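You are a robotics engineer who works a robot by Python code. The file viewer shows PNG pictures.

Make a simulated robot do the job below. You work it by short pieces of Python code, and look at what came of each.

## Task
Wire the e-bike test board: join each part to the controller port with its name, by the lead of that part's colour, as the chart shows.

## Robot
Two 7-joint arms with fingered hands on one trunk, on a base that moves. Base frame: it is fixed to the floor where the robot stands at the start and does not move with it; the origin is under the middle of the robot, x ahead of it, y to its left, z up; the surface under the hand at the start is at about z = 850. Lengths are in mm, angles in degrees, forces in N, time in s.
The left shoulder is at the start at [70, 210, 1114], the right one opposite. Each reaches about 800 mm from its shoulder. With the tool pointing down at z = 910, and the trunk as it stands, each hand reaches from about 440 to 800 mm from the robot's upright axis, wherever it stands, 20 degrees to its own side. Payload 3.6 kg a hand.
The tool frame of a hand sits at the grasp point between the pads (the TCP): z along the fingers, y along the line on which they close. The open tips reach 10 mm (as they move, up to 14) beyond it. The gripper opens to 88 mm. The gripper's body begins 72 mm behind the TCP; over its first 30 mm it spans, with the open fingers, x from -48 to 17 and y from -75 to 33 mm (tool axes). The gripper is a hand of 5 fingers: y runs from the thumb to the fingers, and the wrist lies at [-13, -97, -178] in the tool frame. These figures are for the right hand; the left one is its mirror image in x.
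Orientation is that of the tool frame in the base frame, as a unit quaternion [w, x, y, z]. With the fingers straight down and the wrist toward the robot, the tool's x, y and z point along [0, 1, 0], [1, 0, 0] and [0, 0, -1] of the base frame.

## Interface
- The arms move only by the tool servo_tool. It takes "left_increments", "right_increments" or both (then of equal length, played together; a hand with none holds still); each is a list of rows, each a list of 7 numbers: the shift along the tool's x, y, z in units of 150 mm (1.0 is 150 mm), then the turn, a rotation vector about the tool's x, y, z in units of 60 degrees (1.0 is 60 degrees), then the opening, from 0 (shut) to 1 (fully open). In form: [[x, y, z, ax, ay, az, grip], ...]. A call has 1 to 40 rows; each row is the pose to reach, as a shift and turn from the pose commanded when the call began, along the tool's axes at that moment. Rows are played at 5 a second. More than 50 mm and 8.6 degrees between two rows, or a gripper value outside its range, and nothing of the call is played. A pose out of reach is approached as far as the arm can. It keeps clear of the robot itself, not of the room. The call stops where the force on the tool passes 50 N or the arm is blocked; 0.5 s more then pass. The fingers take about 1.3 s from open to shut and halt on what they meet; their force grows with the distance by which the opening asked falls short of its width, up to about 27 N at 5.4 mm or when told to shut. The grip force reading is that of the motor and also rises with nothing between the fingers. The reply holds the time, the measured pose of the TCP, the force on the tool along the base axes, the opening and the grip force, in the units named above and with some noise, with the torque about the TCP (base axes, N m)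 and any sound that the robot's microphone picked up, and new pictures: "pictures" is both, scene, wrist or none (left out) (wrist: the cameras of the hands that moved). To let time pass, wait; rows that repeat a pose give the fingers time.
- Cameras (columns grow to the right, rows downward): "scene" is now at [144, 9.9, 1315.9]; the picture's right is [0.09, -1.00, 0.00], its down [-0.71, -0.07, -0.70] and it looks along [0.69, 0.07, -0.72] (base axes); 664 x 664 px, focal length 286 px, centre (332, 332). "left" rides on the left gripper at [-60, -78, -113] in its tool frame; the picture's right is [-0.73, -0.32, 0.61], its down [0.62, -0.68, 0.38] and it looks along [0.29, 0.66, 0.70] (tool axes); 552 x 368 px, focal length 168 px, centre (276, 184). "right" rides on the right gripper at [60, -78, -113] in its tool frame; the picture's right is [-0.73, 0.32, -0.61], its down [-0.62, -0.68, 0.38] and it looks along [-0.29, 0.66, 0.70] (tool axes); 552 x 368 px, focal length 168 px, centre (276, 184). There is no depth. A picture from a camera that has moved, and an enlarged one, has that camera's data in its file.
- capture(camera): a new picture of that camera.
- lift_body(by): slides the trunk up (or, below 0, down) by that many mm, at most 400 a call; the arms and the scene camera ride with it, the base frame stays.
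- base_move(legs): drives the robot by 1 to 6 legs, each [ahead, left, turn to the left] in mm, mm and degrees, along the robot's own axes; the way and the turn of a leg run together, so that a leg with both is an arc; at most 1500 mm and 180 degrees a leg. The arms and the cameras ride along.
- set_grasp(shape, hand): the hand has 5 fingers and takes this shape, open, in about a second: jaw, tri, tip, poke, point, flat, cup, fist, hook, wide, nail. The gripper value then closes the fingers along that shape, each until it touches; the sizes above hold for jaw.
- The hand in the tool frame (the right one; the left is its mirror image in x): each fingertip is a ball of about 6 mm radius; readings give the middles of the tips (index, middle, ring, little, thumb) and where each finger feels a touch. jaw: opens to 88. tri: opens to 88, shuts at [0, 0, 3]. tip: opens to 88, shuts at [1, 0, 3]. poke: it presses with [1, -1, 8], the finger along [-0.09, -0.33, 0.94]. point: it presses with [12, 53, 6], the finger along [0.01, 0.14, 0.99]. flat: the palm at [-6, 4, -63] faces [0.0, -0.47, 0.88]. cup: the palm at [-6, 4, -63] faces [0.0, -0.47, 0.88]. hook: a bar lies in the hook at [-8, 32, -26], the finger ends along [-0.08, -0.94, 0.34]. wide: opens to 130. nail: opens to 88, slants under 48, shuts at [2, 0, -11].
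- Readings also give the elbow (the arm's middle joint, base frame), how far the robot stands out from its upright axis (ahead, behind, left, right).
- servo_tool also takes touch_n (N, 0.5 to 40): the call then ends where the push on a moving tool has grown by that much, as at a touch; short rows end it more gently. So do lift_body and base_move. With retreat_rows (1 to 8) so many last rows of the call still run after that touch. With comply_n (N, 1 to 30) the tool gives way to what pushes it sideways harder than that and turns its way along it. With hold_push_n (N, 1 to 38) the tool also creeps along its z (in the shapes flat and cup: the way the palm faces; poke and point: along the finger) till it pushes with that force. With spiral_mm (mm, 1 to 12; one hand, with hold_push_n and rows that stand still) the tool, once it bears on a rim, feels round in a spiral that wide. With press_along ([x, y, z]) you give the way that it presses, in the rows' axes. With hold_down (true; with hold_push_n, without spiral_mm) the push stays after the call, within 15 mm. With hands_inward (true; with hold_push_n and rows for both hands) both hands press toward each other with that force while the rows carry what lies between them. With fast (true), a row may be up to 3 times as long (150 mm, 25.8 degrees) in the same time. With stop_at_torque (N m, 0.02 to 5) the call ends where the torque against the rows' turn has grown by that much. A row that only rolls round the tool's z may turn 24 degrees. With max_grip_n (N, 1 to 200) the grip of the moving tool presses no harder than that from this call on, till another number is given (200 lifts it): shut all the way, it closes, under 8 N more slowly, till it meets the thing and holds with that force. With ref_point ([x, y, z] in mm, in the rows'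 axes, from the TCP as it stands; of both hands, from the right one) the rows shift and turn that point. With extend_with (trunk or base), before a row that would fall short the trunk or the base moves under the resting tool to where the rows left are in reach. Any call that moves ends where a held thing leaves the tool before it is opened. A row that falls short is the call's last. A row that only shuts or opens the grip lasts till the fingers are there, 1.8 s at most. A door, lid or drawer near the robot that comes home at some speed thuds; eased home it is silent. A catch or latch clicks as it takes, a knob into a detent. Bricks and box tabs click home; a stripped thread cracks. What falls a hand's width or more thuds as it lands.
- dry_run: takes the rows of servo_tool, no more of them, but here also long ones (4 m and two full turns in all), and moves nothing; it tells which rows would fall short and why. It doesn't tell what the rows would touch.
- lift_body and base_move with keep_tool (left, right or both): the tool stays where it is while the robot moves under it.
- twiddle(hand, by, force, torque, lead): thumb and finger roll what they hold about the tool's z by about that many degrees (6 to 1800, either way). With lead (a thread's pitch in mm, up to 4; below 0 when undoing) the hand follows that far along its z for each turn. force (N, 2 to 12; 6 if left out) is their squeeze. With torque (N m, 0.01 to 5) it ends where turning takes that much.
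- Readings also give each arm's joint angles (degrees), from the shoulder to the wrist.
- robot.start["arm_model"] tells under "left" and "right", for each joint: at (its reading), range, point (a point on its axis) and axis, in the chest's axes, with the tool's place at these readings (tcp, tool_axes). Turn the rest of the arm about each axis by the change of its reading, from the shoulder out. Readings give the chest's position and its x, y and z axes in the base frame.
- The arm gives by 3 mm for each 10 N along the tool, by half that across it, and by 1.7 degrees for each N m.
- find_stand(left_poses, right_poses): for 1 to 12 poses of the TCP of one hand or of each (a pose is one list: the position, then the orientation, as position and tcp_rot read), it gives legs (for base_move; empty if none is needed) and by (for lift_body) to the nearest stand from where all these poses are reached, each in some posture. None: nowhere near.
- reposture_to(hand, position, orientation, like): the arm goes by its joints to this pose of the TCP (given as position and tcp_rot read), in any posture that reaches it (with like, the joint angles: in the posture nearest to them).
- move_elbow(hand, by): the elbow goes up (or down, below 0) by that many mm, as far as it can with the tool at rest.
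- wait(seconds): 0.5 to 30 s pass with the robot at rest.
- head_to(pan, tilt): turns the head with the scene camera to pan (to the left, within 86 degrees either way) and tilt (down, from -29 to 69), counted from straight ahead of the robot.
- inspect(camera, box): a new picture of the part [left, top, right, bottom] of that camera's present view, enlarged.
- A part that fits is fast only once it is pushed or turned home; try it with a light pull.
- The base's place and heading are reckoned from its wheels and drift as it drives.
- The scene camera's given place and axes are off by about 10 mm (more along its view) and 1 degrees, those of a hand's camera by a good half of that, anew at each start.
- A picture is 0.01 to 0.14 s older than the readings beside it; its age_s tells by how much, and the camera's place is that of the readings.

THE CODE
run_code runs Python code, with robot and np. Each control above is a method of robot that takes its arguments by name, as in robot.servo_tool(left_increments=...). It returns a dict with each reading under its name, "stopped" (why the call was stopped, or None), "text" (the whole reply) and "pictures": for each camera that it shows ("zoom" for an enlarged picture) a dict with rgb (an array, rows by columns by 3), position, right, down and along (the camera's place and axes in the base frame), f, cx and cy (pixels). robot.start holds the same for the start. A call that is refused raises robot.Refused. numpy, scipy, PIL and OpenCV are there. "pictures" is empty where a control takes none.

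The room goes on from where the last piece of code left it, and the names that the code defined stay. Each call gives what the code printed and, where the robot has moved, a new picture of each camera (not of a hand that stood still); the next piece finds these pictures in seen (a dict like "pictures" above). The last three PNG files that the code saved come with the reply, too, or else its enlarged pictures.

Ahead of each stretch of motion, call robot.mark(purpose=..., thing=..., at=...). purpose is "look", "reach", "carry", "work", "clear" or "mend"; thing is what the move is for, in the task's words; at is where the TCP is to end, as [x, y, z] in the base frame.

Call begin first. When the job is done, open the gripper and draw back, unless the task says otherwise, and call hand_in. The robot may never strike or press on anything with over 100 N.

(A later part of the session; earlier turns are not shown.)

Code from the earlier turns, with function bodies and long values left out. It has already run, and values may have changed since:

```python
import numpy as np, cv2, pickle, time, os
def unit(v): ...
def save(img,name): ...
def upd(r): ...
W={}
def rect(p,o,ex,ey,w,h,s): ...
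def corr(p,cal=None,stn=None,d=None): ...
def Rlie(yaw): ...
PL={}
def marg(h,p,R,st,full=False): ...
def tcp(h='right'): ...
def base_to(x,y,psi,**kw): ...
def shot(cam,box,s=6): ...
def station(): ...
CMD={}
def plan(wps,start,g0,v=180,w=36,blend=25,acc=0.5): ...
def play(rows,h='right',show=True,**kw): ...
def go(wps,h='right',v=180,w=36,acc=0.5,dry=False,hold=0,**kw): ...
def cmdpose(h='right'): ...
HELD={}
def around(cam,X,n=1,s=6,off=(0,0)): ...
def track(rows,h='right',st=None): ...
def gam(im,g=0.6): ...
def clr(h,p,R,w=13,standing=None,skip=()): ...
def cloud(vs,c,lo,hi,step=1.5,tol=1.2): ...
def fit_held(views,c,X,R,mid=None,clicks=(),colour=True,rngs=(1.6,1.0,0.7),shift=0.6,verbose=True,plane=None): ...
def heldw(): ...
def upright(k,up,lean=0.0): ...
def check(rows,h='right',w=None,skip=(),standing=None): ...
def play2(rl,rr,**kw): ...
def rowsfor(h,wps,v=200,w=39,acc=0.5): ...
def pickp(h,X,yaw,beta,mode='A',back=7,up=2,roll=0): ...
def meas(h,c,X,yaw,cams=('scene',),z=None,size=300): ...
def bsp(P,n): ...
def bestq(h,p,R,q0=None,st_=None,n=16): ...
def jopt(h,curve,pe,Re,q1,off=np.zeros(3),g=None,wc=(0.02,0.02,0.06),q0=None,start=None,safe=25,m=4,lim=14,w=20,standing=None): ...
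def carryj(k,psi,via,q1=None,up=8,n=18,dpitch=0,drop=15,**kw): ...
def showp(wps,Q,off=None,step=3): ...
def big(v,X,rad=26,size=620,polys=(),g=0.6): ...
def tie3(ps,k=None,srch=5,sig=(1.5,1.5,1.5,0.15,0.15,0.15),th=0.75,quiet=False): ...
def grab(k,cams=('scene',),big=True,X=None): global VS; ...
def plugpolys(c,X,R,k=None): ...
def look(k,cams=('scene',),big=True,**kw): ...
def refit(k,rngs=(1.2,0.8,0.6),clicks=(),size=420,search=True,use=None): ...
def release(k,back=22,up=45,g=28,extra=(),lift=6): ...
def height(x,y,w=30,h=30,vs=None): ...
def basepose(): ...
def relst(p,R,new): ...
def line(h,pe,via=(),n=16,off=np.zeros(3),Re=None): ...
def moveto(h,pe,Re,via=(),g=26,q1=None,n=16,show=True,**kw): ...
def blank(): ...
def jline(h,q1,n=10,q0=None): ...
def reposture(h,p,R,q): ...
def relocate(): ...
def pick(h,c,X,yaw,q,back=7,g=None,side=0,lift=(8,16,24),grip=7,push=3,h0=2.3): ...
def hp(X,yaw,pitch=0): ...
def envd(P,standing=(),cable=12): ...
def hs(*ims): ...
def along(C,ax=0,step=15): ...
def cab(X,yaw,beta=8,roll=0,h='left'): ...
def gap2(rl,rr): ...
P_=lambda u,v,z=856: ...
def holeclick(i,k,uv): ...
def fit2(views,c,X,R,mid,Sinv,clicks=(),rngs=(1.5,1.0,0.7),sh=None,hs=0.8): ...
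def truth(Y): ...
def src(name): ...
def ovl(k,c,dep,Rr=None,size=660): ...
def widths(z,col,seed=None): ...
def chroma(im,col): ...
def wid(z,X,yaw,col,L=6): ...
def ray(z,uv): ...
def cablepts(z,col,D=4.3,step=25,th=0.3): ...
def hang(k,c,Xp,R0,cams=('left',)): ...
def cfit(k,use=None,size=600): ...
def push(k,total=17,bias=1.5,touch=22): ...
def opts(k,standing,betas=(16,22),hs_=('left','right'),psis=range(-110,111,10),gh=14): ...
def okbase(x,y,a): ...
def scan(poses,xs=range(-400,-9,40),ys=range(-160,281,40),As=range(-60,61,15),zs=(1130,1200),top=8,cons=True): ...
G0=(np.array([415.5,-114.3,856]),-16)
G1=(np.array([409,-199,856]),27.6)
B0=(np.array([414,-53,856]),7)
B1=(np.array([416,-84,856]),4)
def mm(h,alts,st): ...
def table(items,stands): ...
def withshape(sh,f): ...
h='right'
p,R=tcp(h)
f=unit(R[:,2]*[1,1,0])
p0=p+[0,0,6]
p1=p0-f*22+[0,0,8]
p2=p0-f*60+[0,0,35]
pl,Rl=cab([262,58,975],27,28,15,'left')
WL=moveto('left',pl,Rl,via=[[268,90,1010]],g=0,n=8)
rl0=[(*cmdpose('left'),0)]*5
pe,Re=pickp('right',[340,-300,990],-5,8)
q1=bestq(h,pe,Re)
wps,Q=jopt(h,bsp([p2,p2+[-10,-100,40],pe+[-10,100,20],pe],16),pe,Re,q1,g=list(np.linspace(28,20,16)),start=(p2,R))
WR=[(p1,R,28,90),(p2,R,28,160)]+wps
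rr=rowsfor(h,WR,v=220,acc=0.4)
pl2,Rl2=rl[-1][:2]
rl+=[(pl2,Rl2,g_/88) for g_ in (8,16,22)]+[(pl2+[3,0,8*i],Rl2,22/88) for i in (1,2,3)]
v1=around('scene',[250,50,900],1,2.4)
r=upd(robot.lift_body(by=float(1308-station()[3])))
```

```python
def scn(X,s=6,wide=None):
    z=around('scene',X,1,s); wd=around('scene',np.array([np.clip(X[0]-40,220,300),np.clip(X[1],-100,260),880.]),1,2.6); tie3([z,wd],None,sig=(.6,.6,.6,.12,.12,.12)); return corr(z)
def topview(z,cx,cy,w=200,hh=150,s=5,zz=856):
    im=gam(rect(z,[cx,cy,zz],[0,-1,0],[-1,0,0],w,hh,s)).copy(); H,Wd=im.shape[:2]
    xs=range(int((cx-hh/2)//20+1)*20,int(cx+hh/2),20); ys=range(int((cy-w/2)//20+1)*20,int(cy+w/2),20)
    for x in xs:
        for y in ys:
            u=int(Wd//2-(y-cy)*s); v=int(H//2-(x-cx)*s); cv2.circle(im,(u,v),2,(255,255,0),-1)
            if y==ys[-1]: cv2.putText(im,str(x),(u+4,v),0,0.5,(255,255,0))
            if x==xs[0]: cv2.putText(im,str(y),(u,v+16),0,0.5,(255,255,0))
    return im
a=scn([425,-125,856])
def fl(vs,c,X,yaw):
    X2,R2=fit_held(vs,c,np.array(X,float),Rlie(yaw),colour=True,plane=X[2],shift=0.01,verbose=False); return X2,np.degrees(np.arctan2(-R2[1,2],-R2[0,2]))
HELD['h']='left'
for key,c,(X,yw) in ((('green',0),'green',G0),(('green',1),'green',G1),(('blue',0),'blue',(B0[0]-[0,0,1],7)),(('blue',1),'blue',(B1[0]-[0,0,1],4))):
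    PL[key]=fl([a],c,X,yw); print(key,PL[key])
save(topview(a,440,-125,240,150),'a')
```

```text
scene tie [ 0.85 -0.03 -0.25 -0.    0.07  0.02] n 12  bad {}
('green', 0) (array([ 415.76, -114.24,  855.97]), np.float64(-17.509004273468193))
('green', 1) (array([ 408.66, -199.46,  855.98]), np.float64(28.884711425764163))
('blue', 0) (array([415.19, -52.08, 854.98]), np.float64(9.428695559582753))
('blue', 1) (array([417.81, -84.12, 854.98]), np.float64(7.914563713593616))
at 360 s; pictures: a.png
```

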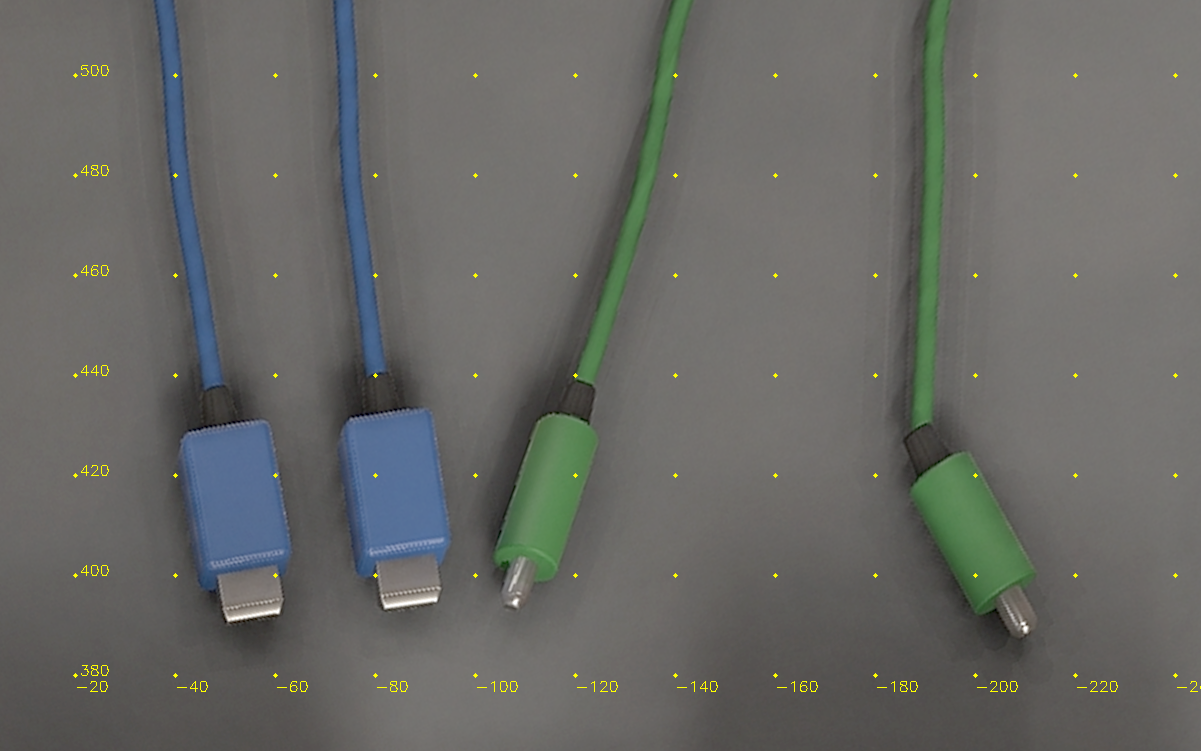

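```python
h='left'; X,yw=PL[('green',1)]; pe,Re=pickp(h,X,yw,21,up=16)
wps=moveto(h,pe,Re,via=[[370,-60,1040],pe+[0,10,70]],g=22)
rows=rowsfor(h,wps); check(rows,h); t_=track(rows,h); gap2(rows,[(*cmdpose('right'),0.2)])
blank()
```

```text
goal q [(28, [59, 5, -98, 61, 80, -26, 14]), (20, [74, -1, -127, 61, 114, -9, 8])]
   [ 348.    6. 1060.] z [-0.5 -0.  -0.9] [81, 48, -95, 120, 93, -50, 26]
   [ 376.  -76. 1008.] z [-0.4 -0.1 -0.9] [75, 33, -96, 104, 85, -43, 27]
   [ 401. -149.  944.] z [-0.4 -0.1 -0.9] [68, 18, -97, 84, 81, -36, 23]
   [ 414. -198.  860.] z [-0.3 -0.2 -0.9] [59, 5, -98, 61, 80, -26, 14]
rows 13 clear [(16.0, 'table', 0, 12), (58.5, 'batt', 17, 9), (115.7, 'ctrl', 13, 6)] | dry: every row is in reach 
track: max err 0.0 min margin 12 end q [  60.    5. -100.   61.   81.  -25.   15.] max step 8.0
hands gap 122
at 360 s; pictures: scene, a.png
```

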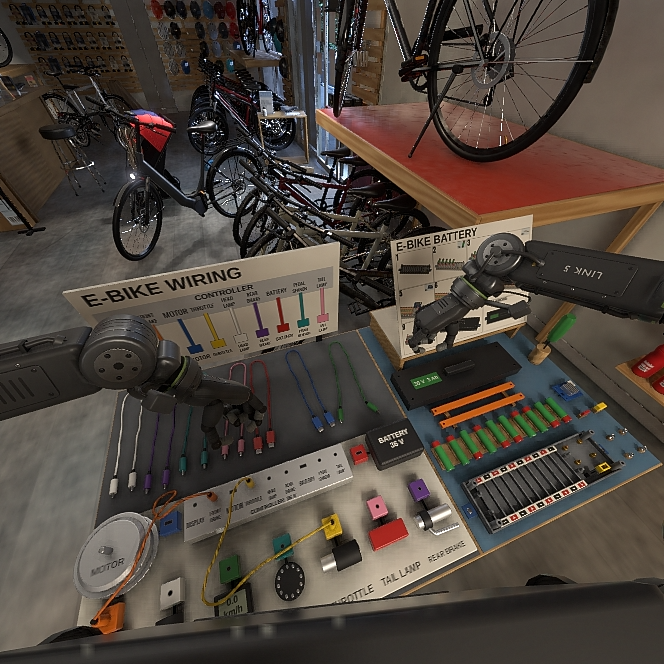

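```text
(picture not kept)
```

```python
robot.mark(purpose='reach',thing='green plug (right one)',at=[float(x) for x in pe-[0,0,14]])
play(rows,h)
X,yw,q=meas(h,'green',X,yw,('scene','right'),size=450)
```

```text
t 363.2 stop  | p [ 413.8 -196.3  860.1] F [0.0, -0.9, 0.2] w 21.8 g 0.1 q [59, 5, -98, 62, 79, -26, 15]
left no features
scene tie [ 1.43  0.09 -0.33  0.01  0.1   0.02] n 12  bad {}
right tie [ 1.03  0.21  0.25  0.02 -0.15  0.01] n 12  bad {}
plug [ 407.   -199.42  855.9 ] yaw 29.1 shift [ 1.74 -0.05  0.24] tips(up,side,fwd) [[15.3, -19.5, -7.4], [17.4, 15.7, -7.3]]
at 363 s; pictures: scene, left, a.png
```

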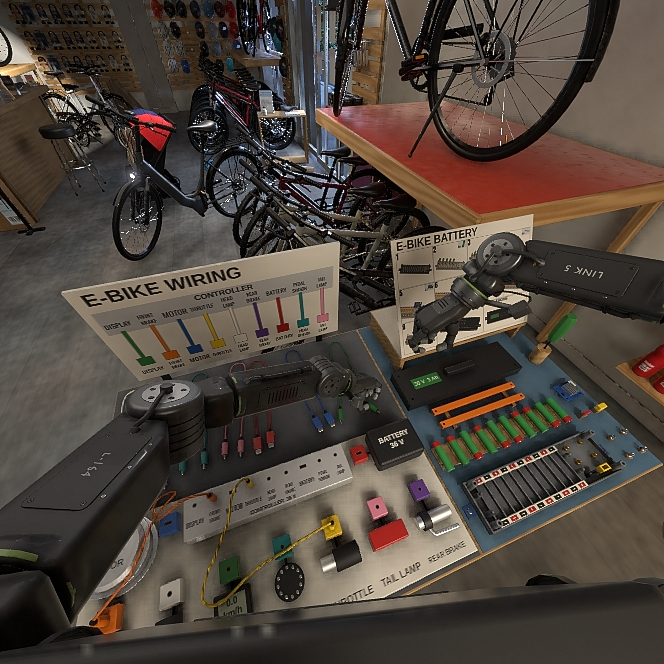

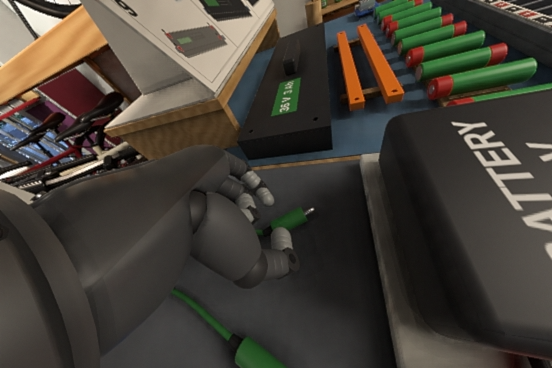

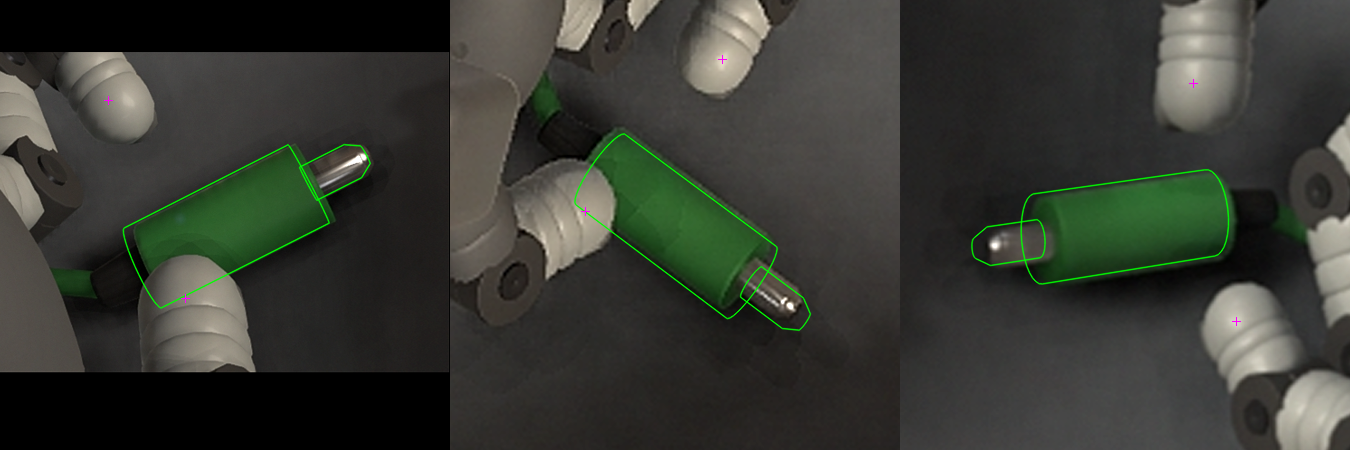

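```python
r=pick(h,'green',X,yw,q,back=7)
X,Rp=look(None,('scene','right'),size=450)
```

```text
t 365.1 stop stopped in row 4 (left hand): the force on the tool changed by as much as w | p [ 411.7 -196.7  844.7] F [-0.2, -0.5, 0.7] w 22.4 g 0.0 q [58, 4, -100, 59, 81, -24, 12]
   > left_touch: [[2.3, 13.0, -4.6], -, -, -, -]
   went down 15.4 of 13.0
t 366.8 stop  | p [ 411.7 -197.2  844.6] F [0.5, -0.7, 1.6] w 9.0 g 3.6 q [58, 4, -99, 59, 81, -24, 12]
   > left_touch: [[-2.2, 6.6, -10.0], -, -, -, [-0.8, -8.5, -11.6]]
   [-2.9, 8.5, -10.9] [-2.2, -13.1, -12.3]
t 368.1 stop  | p [ 412.8 -197.2  868.8] F [-0.5, -0.7, -0.3] w 8.9 g 2.8 q [61, 6, -100, 64, 77, -26, 19]
   > left_touch: [[-1.9, 5.6, -9.1], -, -, -, [-2.6, -8.4, -10.8]]
   [-2.7, 8.9, -10.0] [-2.2, -13.1, -12.3]
left no features
scene tie [ 1.33  0.02 -0.38  0.01  0.09  0.03] n 12  bad {}
right tie [ 1.02  0.17  0.18  0.03 -0.15  0.01] n 12  bad {}
pts [('l', 0, 52), ('l', 1, 22), ('r', 0, 24)] shift [2.69 0.11 0.67] sd tip [0.48 0.68 1.59] sd ang [0.71 1.4 ]
held: pitch 25.2 skew -1.3 pinch (h,side,fwd) [ 2.68 -0.24 -7.21]
at 368 s; pictures: scene, left, a.png
```

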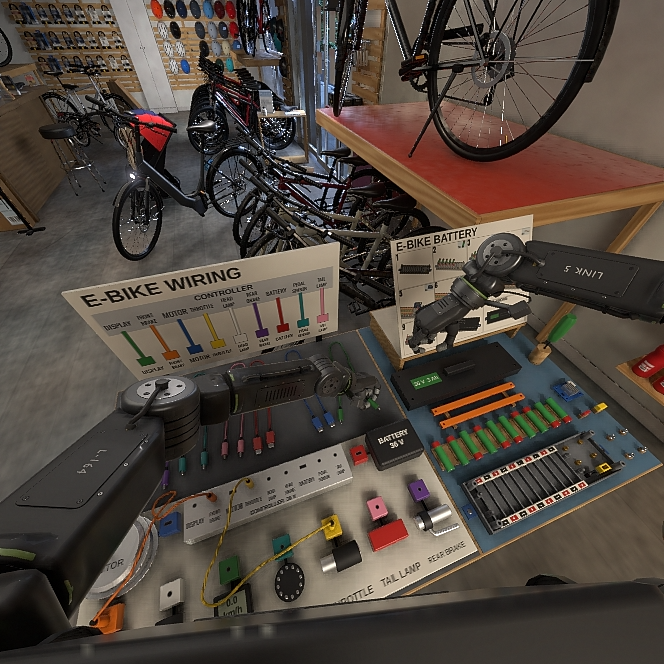

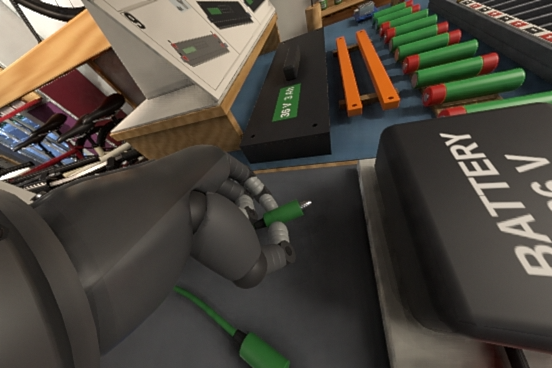

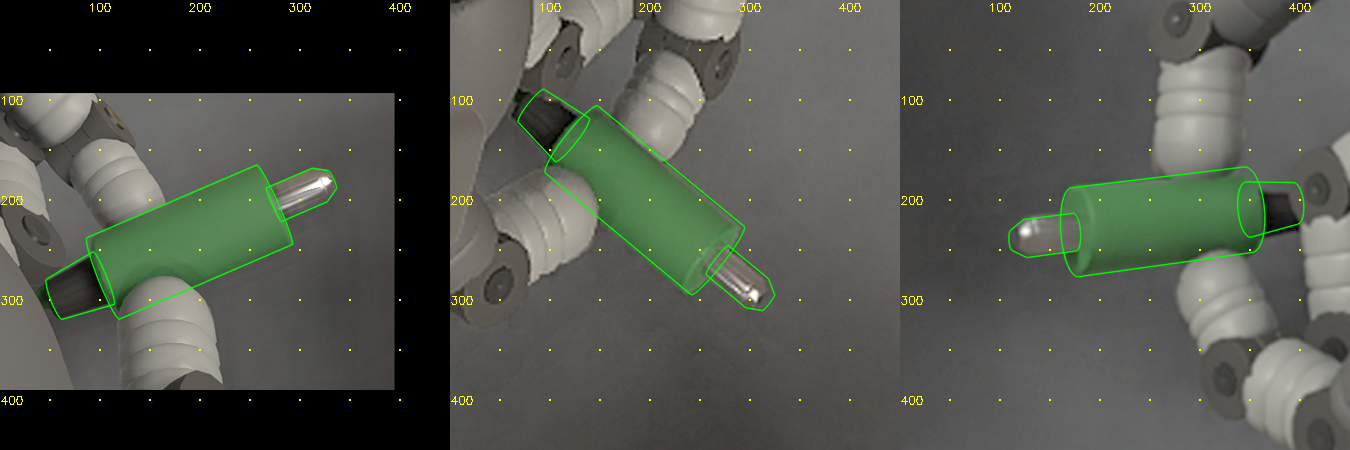

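```python
W['tmp']=W['c_green']+[-36,0,0]
wps,Q=carryj('tmp',-84,[[425,-170,950],[420,-20,1010],[330,170,1020]],up=12,drop=25); showp(wps,Q)
rows=rowsfor(h,wps,v=170); check(rows,h); t_=track(rows,h); print([round(x[2]) for x in t_])
blank()
```

```text
goal q [(18, [62, 82, -114, 109, -26, 63, -27]), (18, [60, 82, -112, 109, -27, 63, -26])]
   [ 419. -148.  944.] z [-0.1 -0.3 -1. ] [70, 22, -106, 87, 60, -14, 22]
   [413. -72. 981.] z [ 0.1 -0.4 -0.9] [76, 38, -113, 103, 40, 1, 23]
   [ 394.   11. 1003.] z [ 0.2 -0.6 -0.8] [79, 54, -118, 111, 19, 17, 18]
   [ 362.   90. 1008.] z [ 0.2 -0.7 -0.6] [77, 68, -120, 114, 1, 35, 9]
   [324. 160. 996.] z [ 0.2 -0.8 -0.5] [72, 78, -117, 113, -14, 52, -6]
   [280. 226. 956.] z [ 0.1 -0.9 -0.4] [62, 82, -114, 109, -26, 63, -27]
rows 21 clear [(7.5, 'motor', 69, 20), (29.9, 'table', 13, 0), (41.2, 'c_orange', 14, 16)] | dry: every row is in reach 
track: max err 0.0 min margin 6 end q [  72.   76. -130.  104.  -20.   61.  -35.] max step 9.0
[30, 34, 39, 44, 45, 41, 34, 26, 19, 14, 10, 8, 6, 6, 7, 9, 10, 12, 14, 15, 17]
at 368 s; pictures: scene, a.png
```

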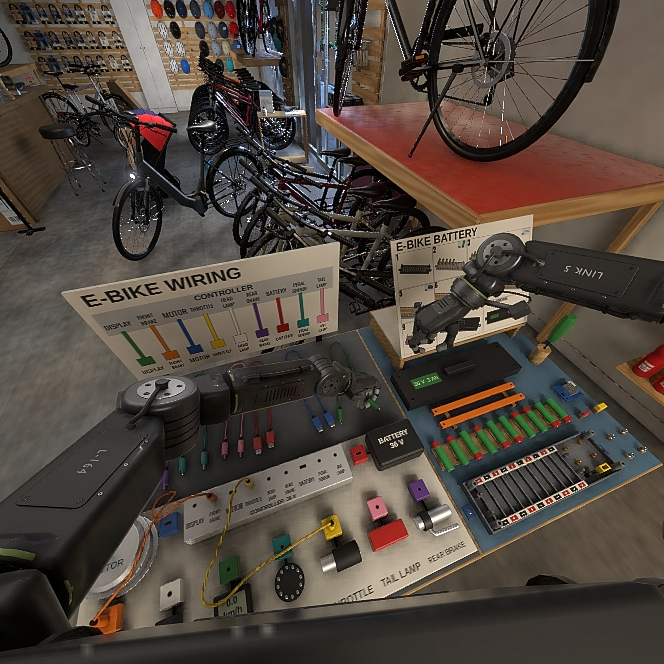

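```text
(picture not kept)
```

```python
a=scn([310,220,920],4.5); z=around('right',[310,200,920],1,6); zw=shot('right',[0,0,552,368],2.5); tie3([z,zw],None); z=corr(z)
C=cloud([a,z],'orange',[290,195,860],[380,330,975],step=1.5,tol=0.5); print(along(C,1,12))
C=cloud([a,z],'yellow',[180,122,860],[340,240,985],step=1.5,tol=0.5); print(along(C,0,12))
save(hs(gam(a['rgb']),gam(z['rgb'])),'a'); print(ARM['left'].lo,ARM['left'].hi); print([x[0].round(0).astype(int).tolist() for x in t_[9:17]])
```

```text
scene tie [ 0.16  0.05 -0.25  0.02 -0.01  0.01] n 13  bad {}
right tie [ 1.12  0.16  0.28  0.02 -0.14  0.02] n 14  bad {}
[[307, 196, 964], [311, 196, 953], [313, 196, 943], [317, 196, 905], [319, 196, 893], [318, 196, 916], [315, 196, 933], [321, 196, 901], [322, 196, 908], [308, 207, 965], [312, 207, 952], [315, 207, 942], [318, 208, 938], [309, 219, 960], [312, 219, 948], [317, 219, 938], [320, 220, 932], [309, 231, 955], [312, 231, 946], [318, 231, 932], [322, 231, 925], [309, 243, 949], [312, 243, 939], [318, 243, 927], [322, 243, 921], [324, 244, 917], [290, 256, 936], [307, 255, 937], [313, 255, 927], [318, 255, 919], [322, 255, 913], [307, 267, 926], [311, 268, 939], [313, 267, 916], [316, 267, 909], [338, 267, 900], [344, 267, 894], [350, 267, 887], [356, 268, 879], [356, 266, 887], [360, 268, 882], [360, 268, 871], [308, 279, 921], [309, 279, 931], [310, 279, 936], [312, 279, 908], [315, 279, 900], [312, 280, 924], [317, 280, 893], [326, 279, 904], [332, 279, 898], [338, 279, 891], [344, 279, 884], [350, 279, 876], [355, 279, 869], [364, 279, 866], [362, 279, 876], [368, 279, 867], [369, 279, 861], [300, 292, 916], [308, 291, 914], [314, 291, 905], [317, 291, 896], [312, 290, 916], [317, 291, 885], [321, 291, 901], [326, 291, 894], [332, 290, 889], [362, 291, 869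], [367, 291, 863], [370, 291, 860], [292, 302, 913], [314, 302, 892], [315, 303, 886], [318, 304, 879], [324, 302, 860], [330, 303, 887], [337, 304, 883], [346, 304, 878], [356, 304, 870], [362, 303, 864], [366, 303, 860], [317, 314, 871], [317, 315, 866], [344, 314, 868], [349, 315, 863], [357, 314, 862]]
[[196, 199, 929], [207, 188, 936], [219, 177, 943], [218, 182, 940], [231, 168, 950], [230, 173, 946], [243, 157, 957], [242, 162, 953], [255, 149, 964], [267, 144, 970], [279, 139, 975], [291, 132, 976], [291, 137, 972], [303, 125, 969], [304, 129, 964], [315, 123, 893], [315, 123, 903], [315, 123, 912], [314, 123, 918], [315, 125, 939], [314, 123, 949], [315, 132, 932], [315, 138, 923], [315, 147, 903], [315, 152, 894], [315, 156, 884], [315, 160, 872], [315, 164, 863], [316, 143, 916]]
[ -66.  -23. -147.    2. -164.  -81. -172.] [170. 147. 147. 144. 164.  81. 172.]
[[89, 50, -133, 112, 43, 23, -3], [92, 54, -137, 113, 34, 29, -5], [93, 59, -139, 114, 25, 34, -6], [93, 64, -141, 114, 16, 39, -8], [93, 68, -141, 114, 7, 44, -9], [91, 72, -140, 114, -2, 49, -12], [88, 76, -138, 112, -10, 54, -17], [85, 78, -137, 111, -16, 58, -22]]
at 368 s; pictures: a.png
```

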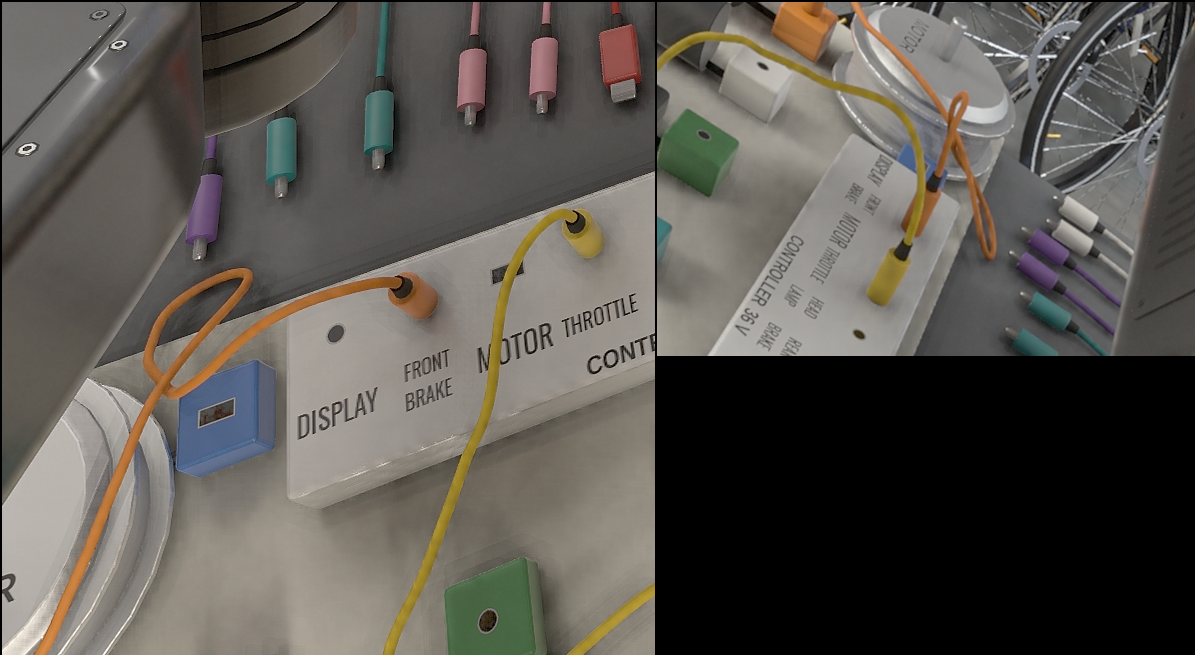

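```python
W['tmp']=W['c_green']+[-19,0,0]
wps,Q=carryj('tmp',-84,[[425,-170,950],[425,-20,1000],[390,150,1005],[320,222,1010]],up=12,drop=45,wc=(0.05,0.05,0.08)); showp(wps,Q)
rows=rowsfor(h,wps,v=170); check(rows,h); t_=track(rows,h); print([round(x[2]) for x in t_])
robot.mark(purpose='carry',thing='green plug to the controller port DISPLAY',at=[float(x) for x in rows[-1][0]])
r=play(rows,h,max_grip_n=10); print(r['left_fingertips'])
X,Rp=look('c_green',('scene','right'),size=550)
```

```text
goal q [(15, [66, 83, -115, 109, -27, 66, -23]), (15, [64, 83, -112, 109, -27, 66, -23])]
   [ 421. -145.  944.] z [-0.1 -0.3 -1. ] [71, 22, -107, 87, 60, -13, 23]
   [421. -67. 979.] z [ 0.1 -0.4 -0.9] [78, 38, -115, 101, 39, 3, 24]
   [415.  17. 997.] z [ 0.2 -0.6 -0.8] [81, 52, -120, 107, 19, 21, 20]
   [ 394.  102. 1003.] z [ 0.2 -0.7 -0.7] [80, 66, -121, 108, 1, 40, 11]
   [ 354.  177. 1007.] z [ 0.2 -0.8 -0.5] [76, 78, -117, 109, -14, 57, -3]
   [297. 226. 976.] z [ 0.1 -0.9 -0.4] [66, 83, -114, 109, -27, 66, -23]
rows 22 clear [(17.0, 'motor', 69, 21), (29.9, 'table', 13, 0), (50.9, 'c_orange', 13, 17)] | dry: every row is in reach 
track: max err 0.0 min margin 4 end q [  72.   75. -129.  101.  -19.   63.  -34.] max step 11.0
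[30, 34, 39, 45, 44, 38, 27, 19, 14, 10, 7, 5, 4, 5, 7, 9, 11, 12, 14, 15, 17, 18]
t 373.0 stop  | p [293.1 218.2 937.6] F [0.5, 0.4, 0.0] w 6.8 g 3.9 q [72, 76, -128, 103, -21, 62, -32]
   > left_touch: [[-2.8, 3.2, -9.9], -, -, -, [-2.1, -8.3, -11.0]]
[[-2.4, 7.8, -9.8], [6.9, -2.3, -47.5], [21.2, -4.2, -54.0], [30.4, -5.3, -57.5], [-2.0, -12.1, -11.9]]
left tie [ 1.22 -0.55 -2.17  0.04 -0.05  0.05] n 1  bad {}
scene tie [ 0.1   0.06 -0.19  0.02 -0.01 -0.  ] n 8  bad {}
right tie [ 0.69 -0.77  0.3  -0.03 -0.11  0.  ] n 14  bad {}
pts [('l', 0, 45), ('l', 1, 26), ('s', 0, 12)] shift [1.04 0.71 0.29] sd tip [0.74 1.09 0.49] sd ang [1.05 1.65]
held: pitch 22.2 skew -1.9 pinch (h,side,fwd) [ 2.85 -0.31 -7.87]
TIP-HOLE [-21.75   2.83  11.91] lean xy deg [0.15 2.89] wide
at 373 s; pictures: scene, left, a.png
```

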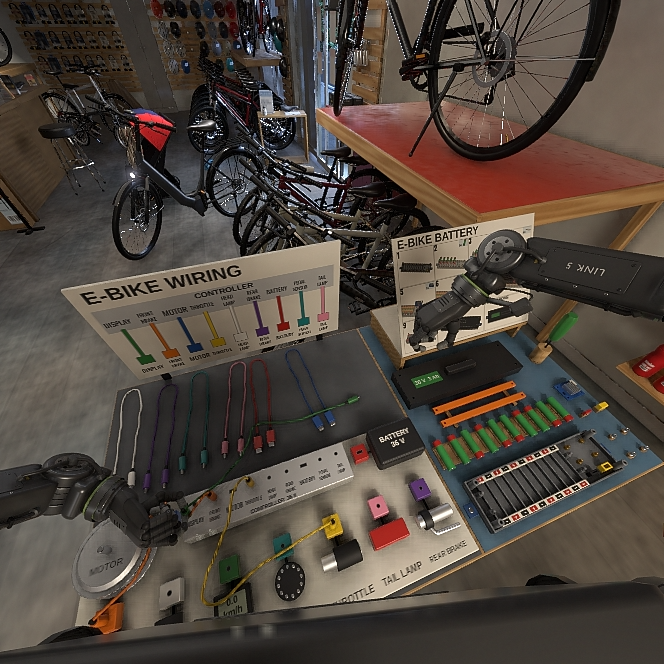

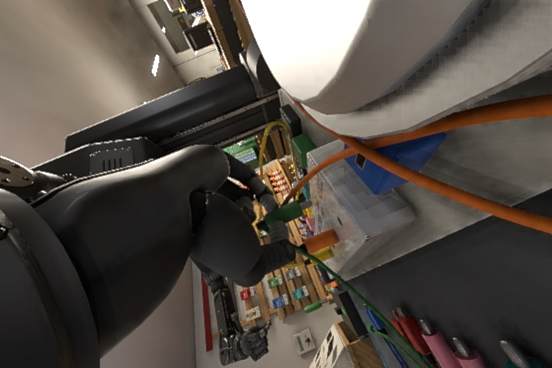

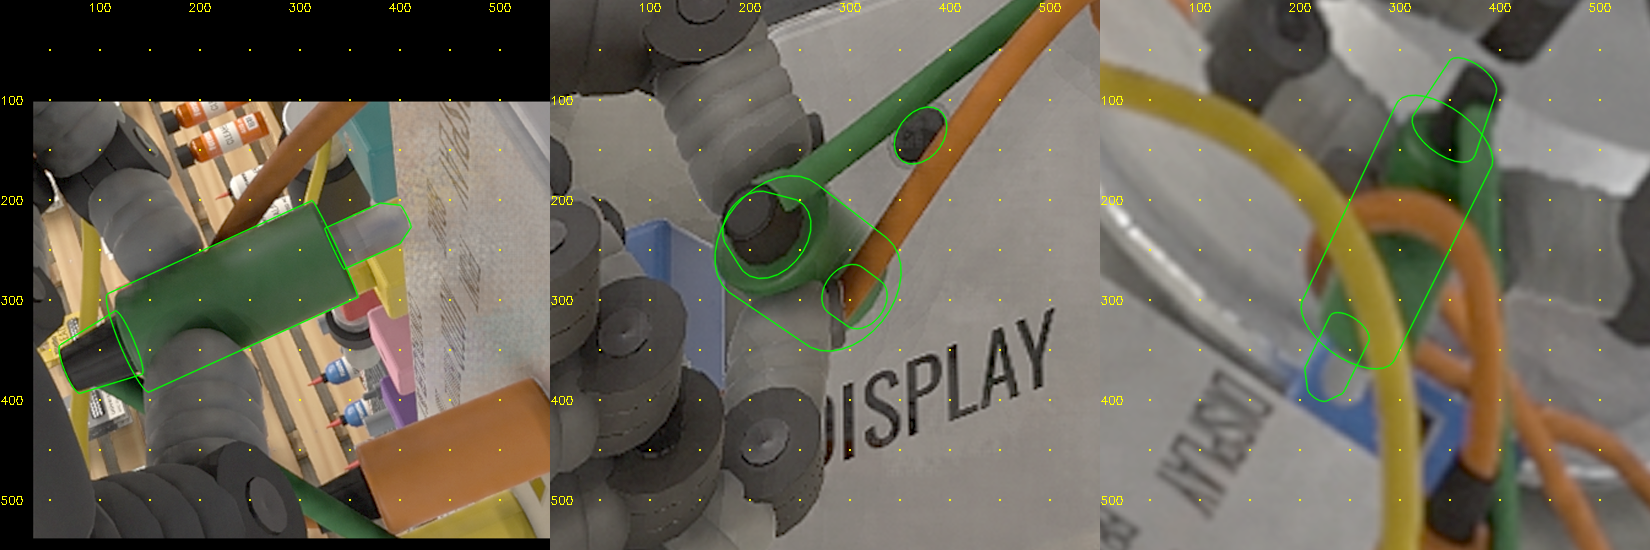

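```python
pu,Ru=upright('c_green',2.5); print(clr(h,pu,Ru,13,skip=('c_green',)),clr(h,pu-[0,0,14],Ru,13,skip=('c_green',)),marg(h,pu,Ru,station()))
robot.mark(purpose='carry',thing='green plug to the controller port DISPLAY',at=[float(x) for x in pu])
go([(pu,Ru,0)],h,v=60,w=25,acc=0.2,max_grip_n=10)
X,Rp=look('c_green',('scene','right'),size=550)
```

```text
[(24.1, 'motor', 69), (28.4, 'c_orange', 0)] [(15.4, 'ctrl', 13), (22.5, 'motor', 69)] 12
t 374.0 stop  | p [315.2 215.8 927.8] F [0.7, 0.9, 0.2] w 6.8 g 4.5 q [66, 72, -122, 96, -17, 67, -36]
   > left_touch: [[-2.8, 4.6, -10.4], -, -, -, [-2.1, -8.5, -10.7]]
left tie [-1.14  0.28 -1.54  0.06 -0.01 -0.05] n 1  bad {}
scene tie [-0.09 -0.09 -0.06  0.04 -0.03 -0.02] n 10 hole bad {}
right tie [ 0.8  -0.76  0.25 -0.03 -0.1   0.  ] n 15  bad {}
pts [('l', 0, 47), ('l', 1, 26), ('s', 0, 8)] shift [0.1  0.54 0.01] sd tip [0.45 0.6  0.52] sd ang [1.11 1.86]
held: pitch 25.0 skew -3.5 pinch (h,side,fwd) [ 2.51 -0.18 -7.22]
TIP-HOLE [-1.04 -0.19  1.57] lean xy deg [ 1.69 -2.72] wide
at 374 s; pictures: scene, left, a.png
```

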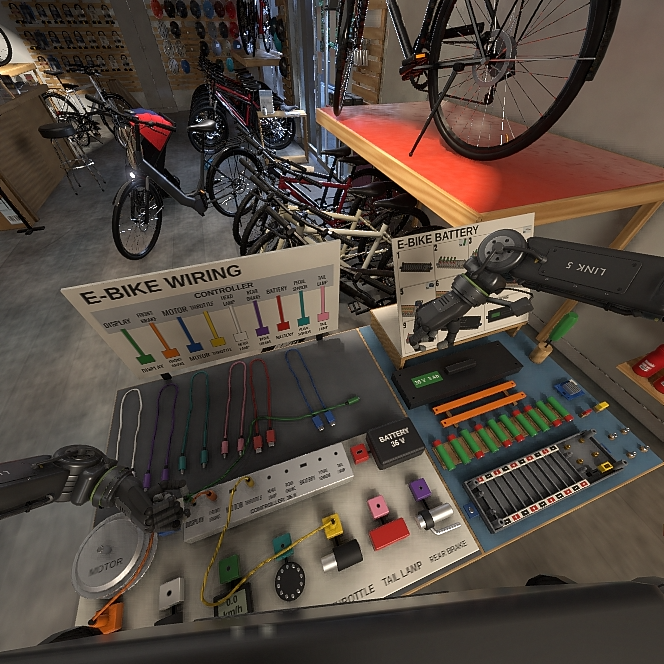

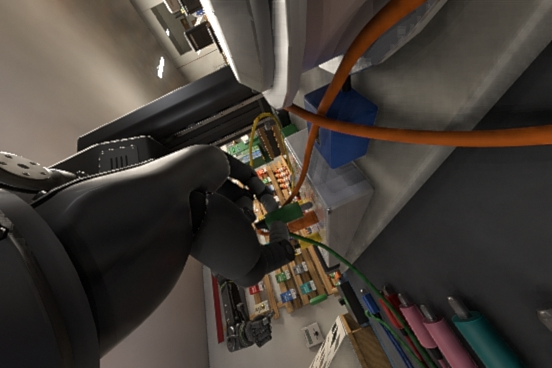

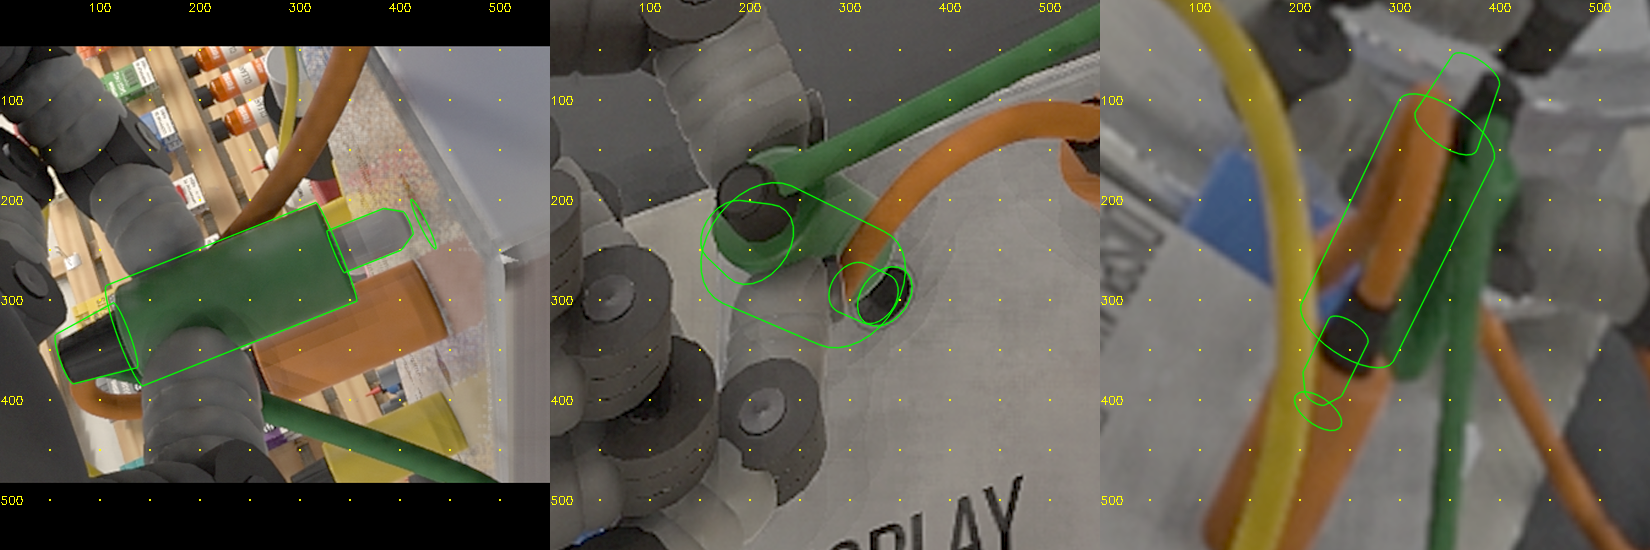

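```python
X,Rp=refit('c_green',clicks=[('scene',(197,187),-22)],use=[0,1],size=550)
print(VS[0].get('cov',np.eye(6)).diagonal()**0.5)
```

```text
pts [('l', 0, 30), ('l', 1, 23), ('s', 0, 18)] shift [1.66 0.08 0.28] sd tip [0.5  0.53 0.52] sd ang [0.68 0.68]
held: pitch 21.5 skew -0.7 pinch (h,side,fwd) [ 3.67 -1.4  -6.73]
TIP-HOLE [0.23 0.06 2.08] lean xy deg [-1.36  0.51] wide 
[0.75 1.5  0.72 0.15 0.15 0.15]
at 374 s; pictures: a.png
```

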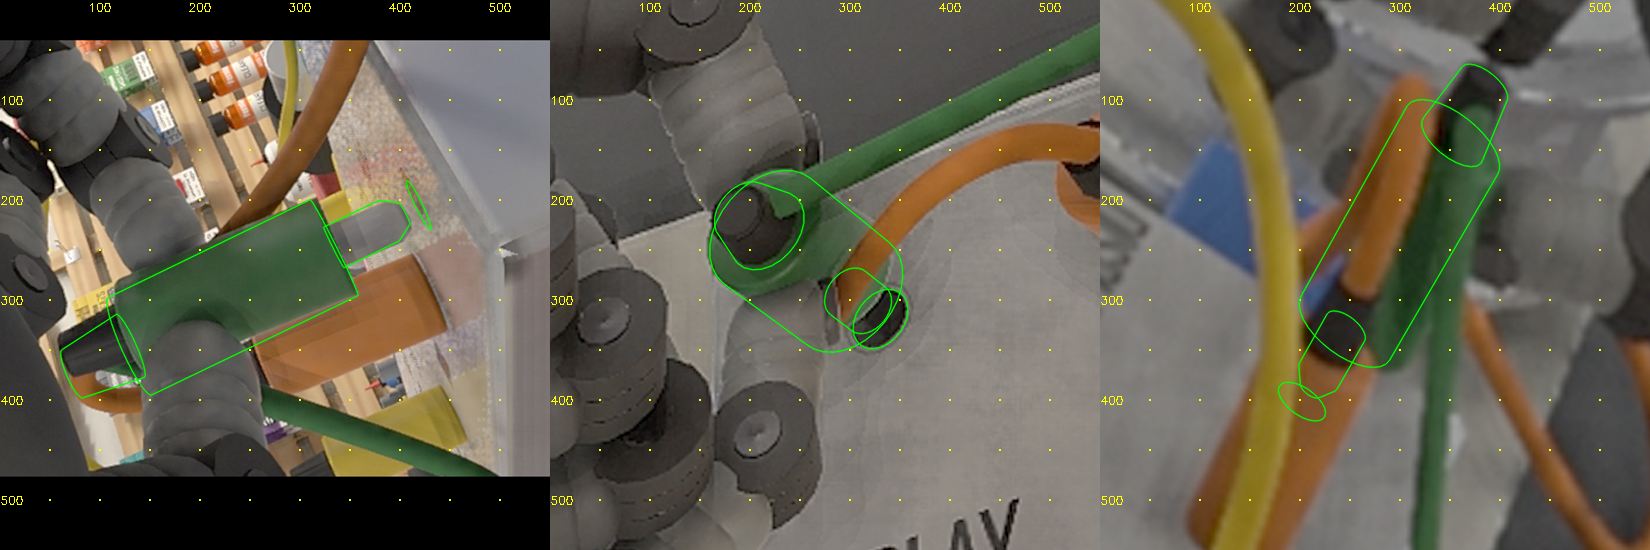

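```python
VS[0]['cov']=np.diag([3.5**2,2.5**2,1.5**2,.02,.02,.02])
X,Rp=refit('c_green',clicks=[('scene',(195,212),-22)],use=[0,1],size=550)
```

```text
pts [('l', 0, 47), ('l', 1, 26), ('s', 0, 4)] shift [ 3.78 -1.6   0.06] sd tip [0.82 1.09 1.53] sd ang [0.86 1.19]
held: pitch 24.5 skew -3.5 pinch (h,side,fwd) [ 2.65 -0.17 -7.21]
TIP-HOLE [ 2.64 -2.24  1.6 ] lean xy deg [ 1.68 -2.27] wide
at 374 s; pictures: a.png
```

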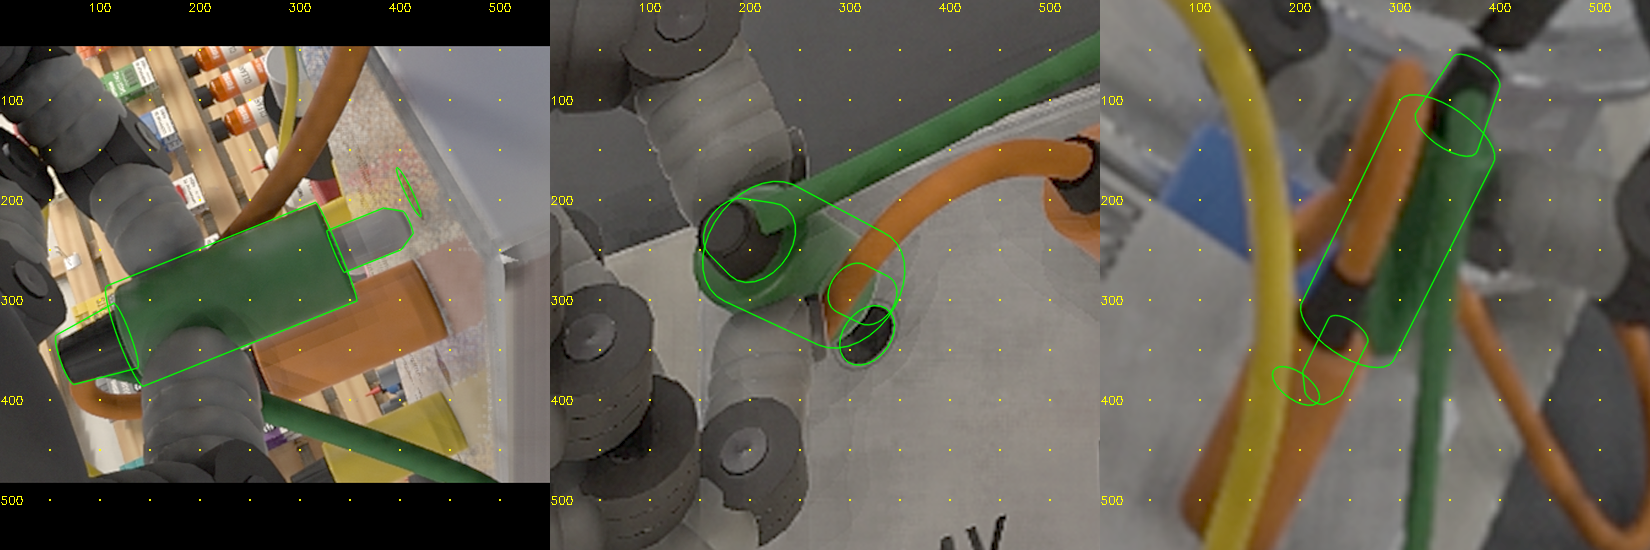

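```python
X,Rp=heldw()
save(hs(big(VS[1],X+[0,0,-4],rad=20,size=800,g=0.5),big(VS[1],X+[0,0,-4],rad=20,size=800,polys=plugpolys('green',X,Rp,'c_green'))),'a'); print(VS[1]['position'],VS[0]['position'])
```

```text
[ 106.67   21.85 1524.05] [367.81 343.61 912.72]
at 374 s; pictures: a.png
```

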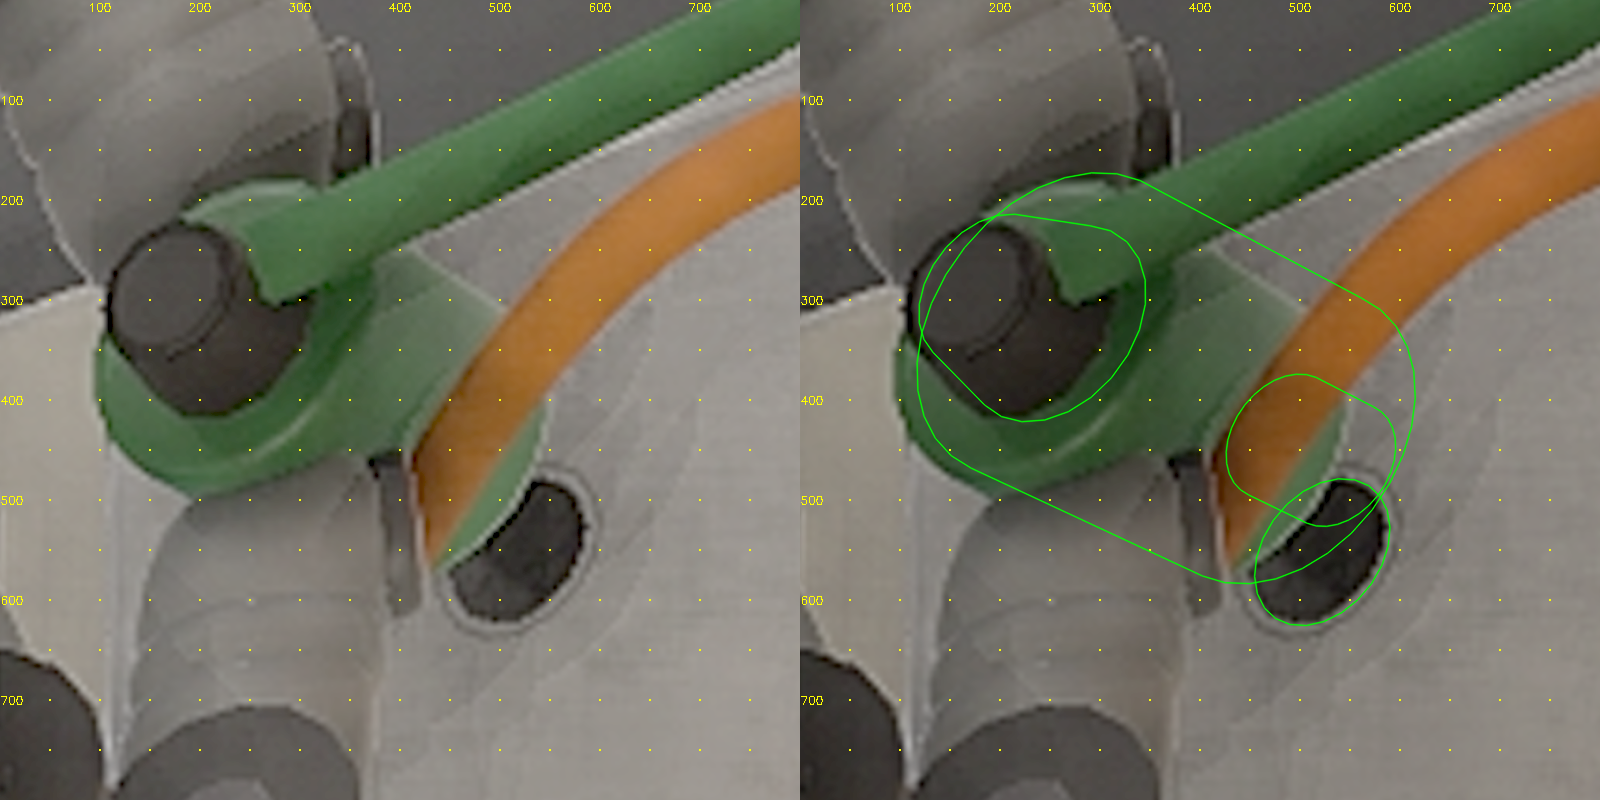

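```python
X,Rp=refit('c_green',clicks=[('scene',(170,288),-22),('scene',(417,442),14)],use=[0,1],size=550)
save(hs(big(VS[0],X+[0,0,-4]-HELD.get('shx',0),rad=30,size=600,polys=[]),big(VS[1],X+[0,0,-4],rad=20,size=600,polys=plugpolys('green',X,Rp,'c_green')),big(VS[2],X+[0,0,-4],rad=30,size=600,polys=plugpolys('green',X,Rp,'c_green'))),'b')
```

```text
pts [('l', 0, 47), ('l', 1, 24), ('s', 0, 11)] shift [4.1  0.26 0.28] sd tip [0.56 0.54 1.52] sd ang [0.37 0.39]
held: pitch 21.0 skew -4.8 pinch (h,side,fwd) [ 2.77 -0.33 -7.3 ]
TIP-HOLE [3.65 1.46 1.59] lean xy deg [2.62 1.32] wide
at 374 s; pictures: a.png, b.png
```

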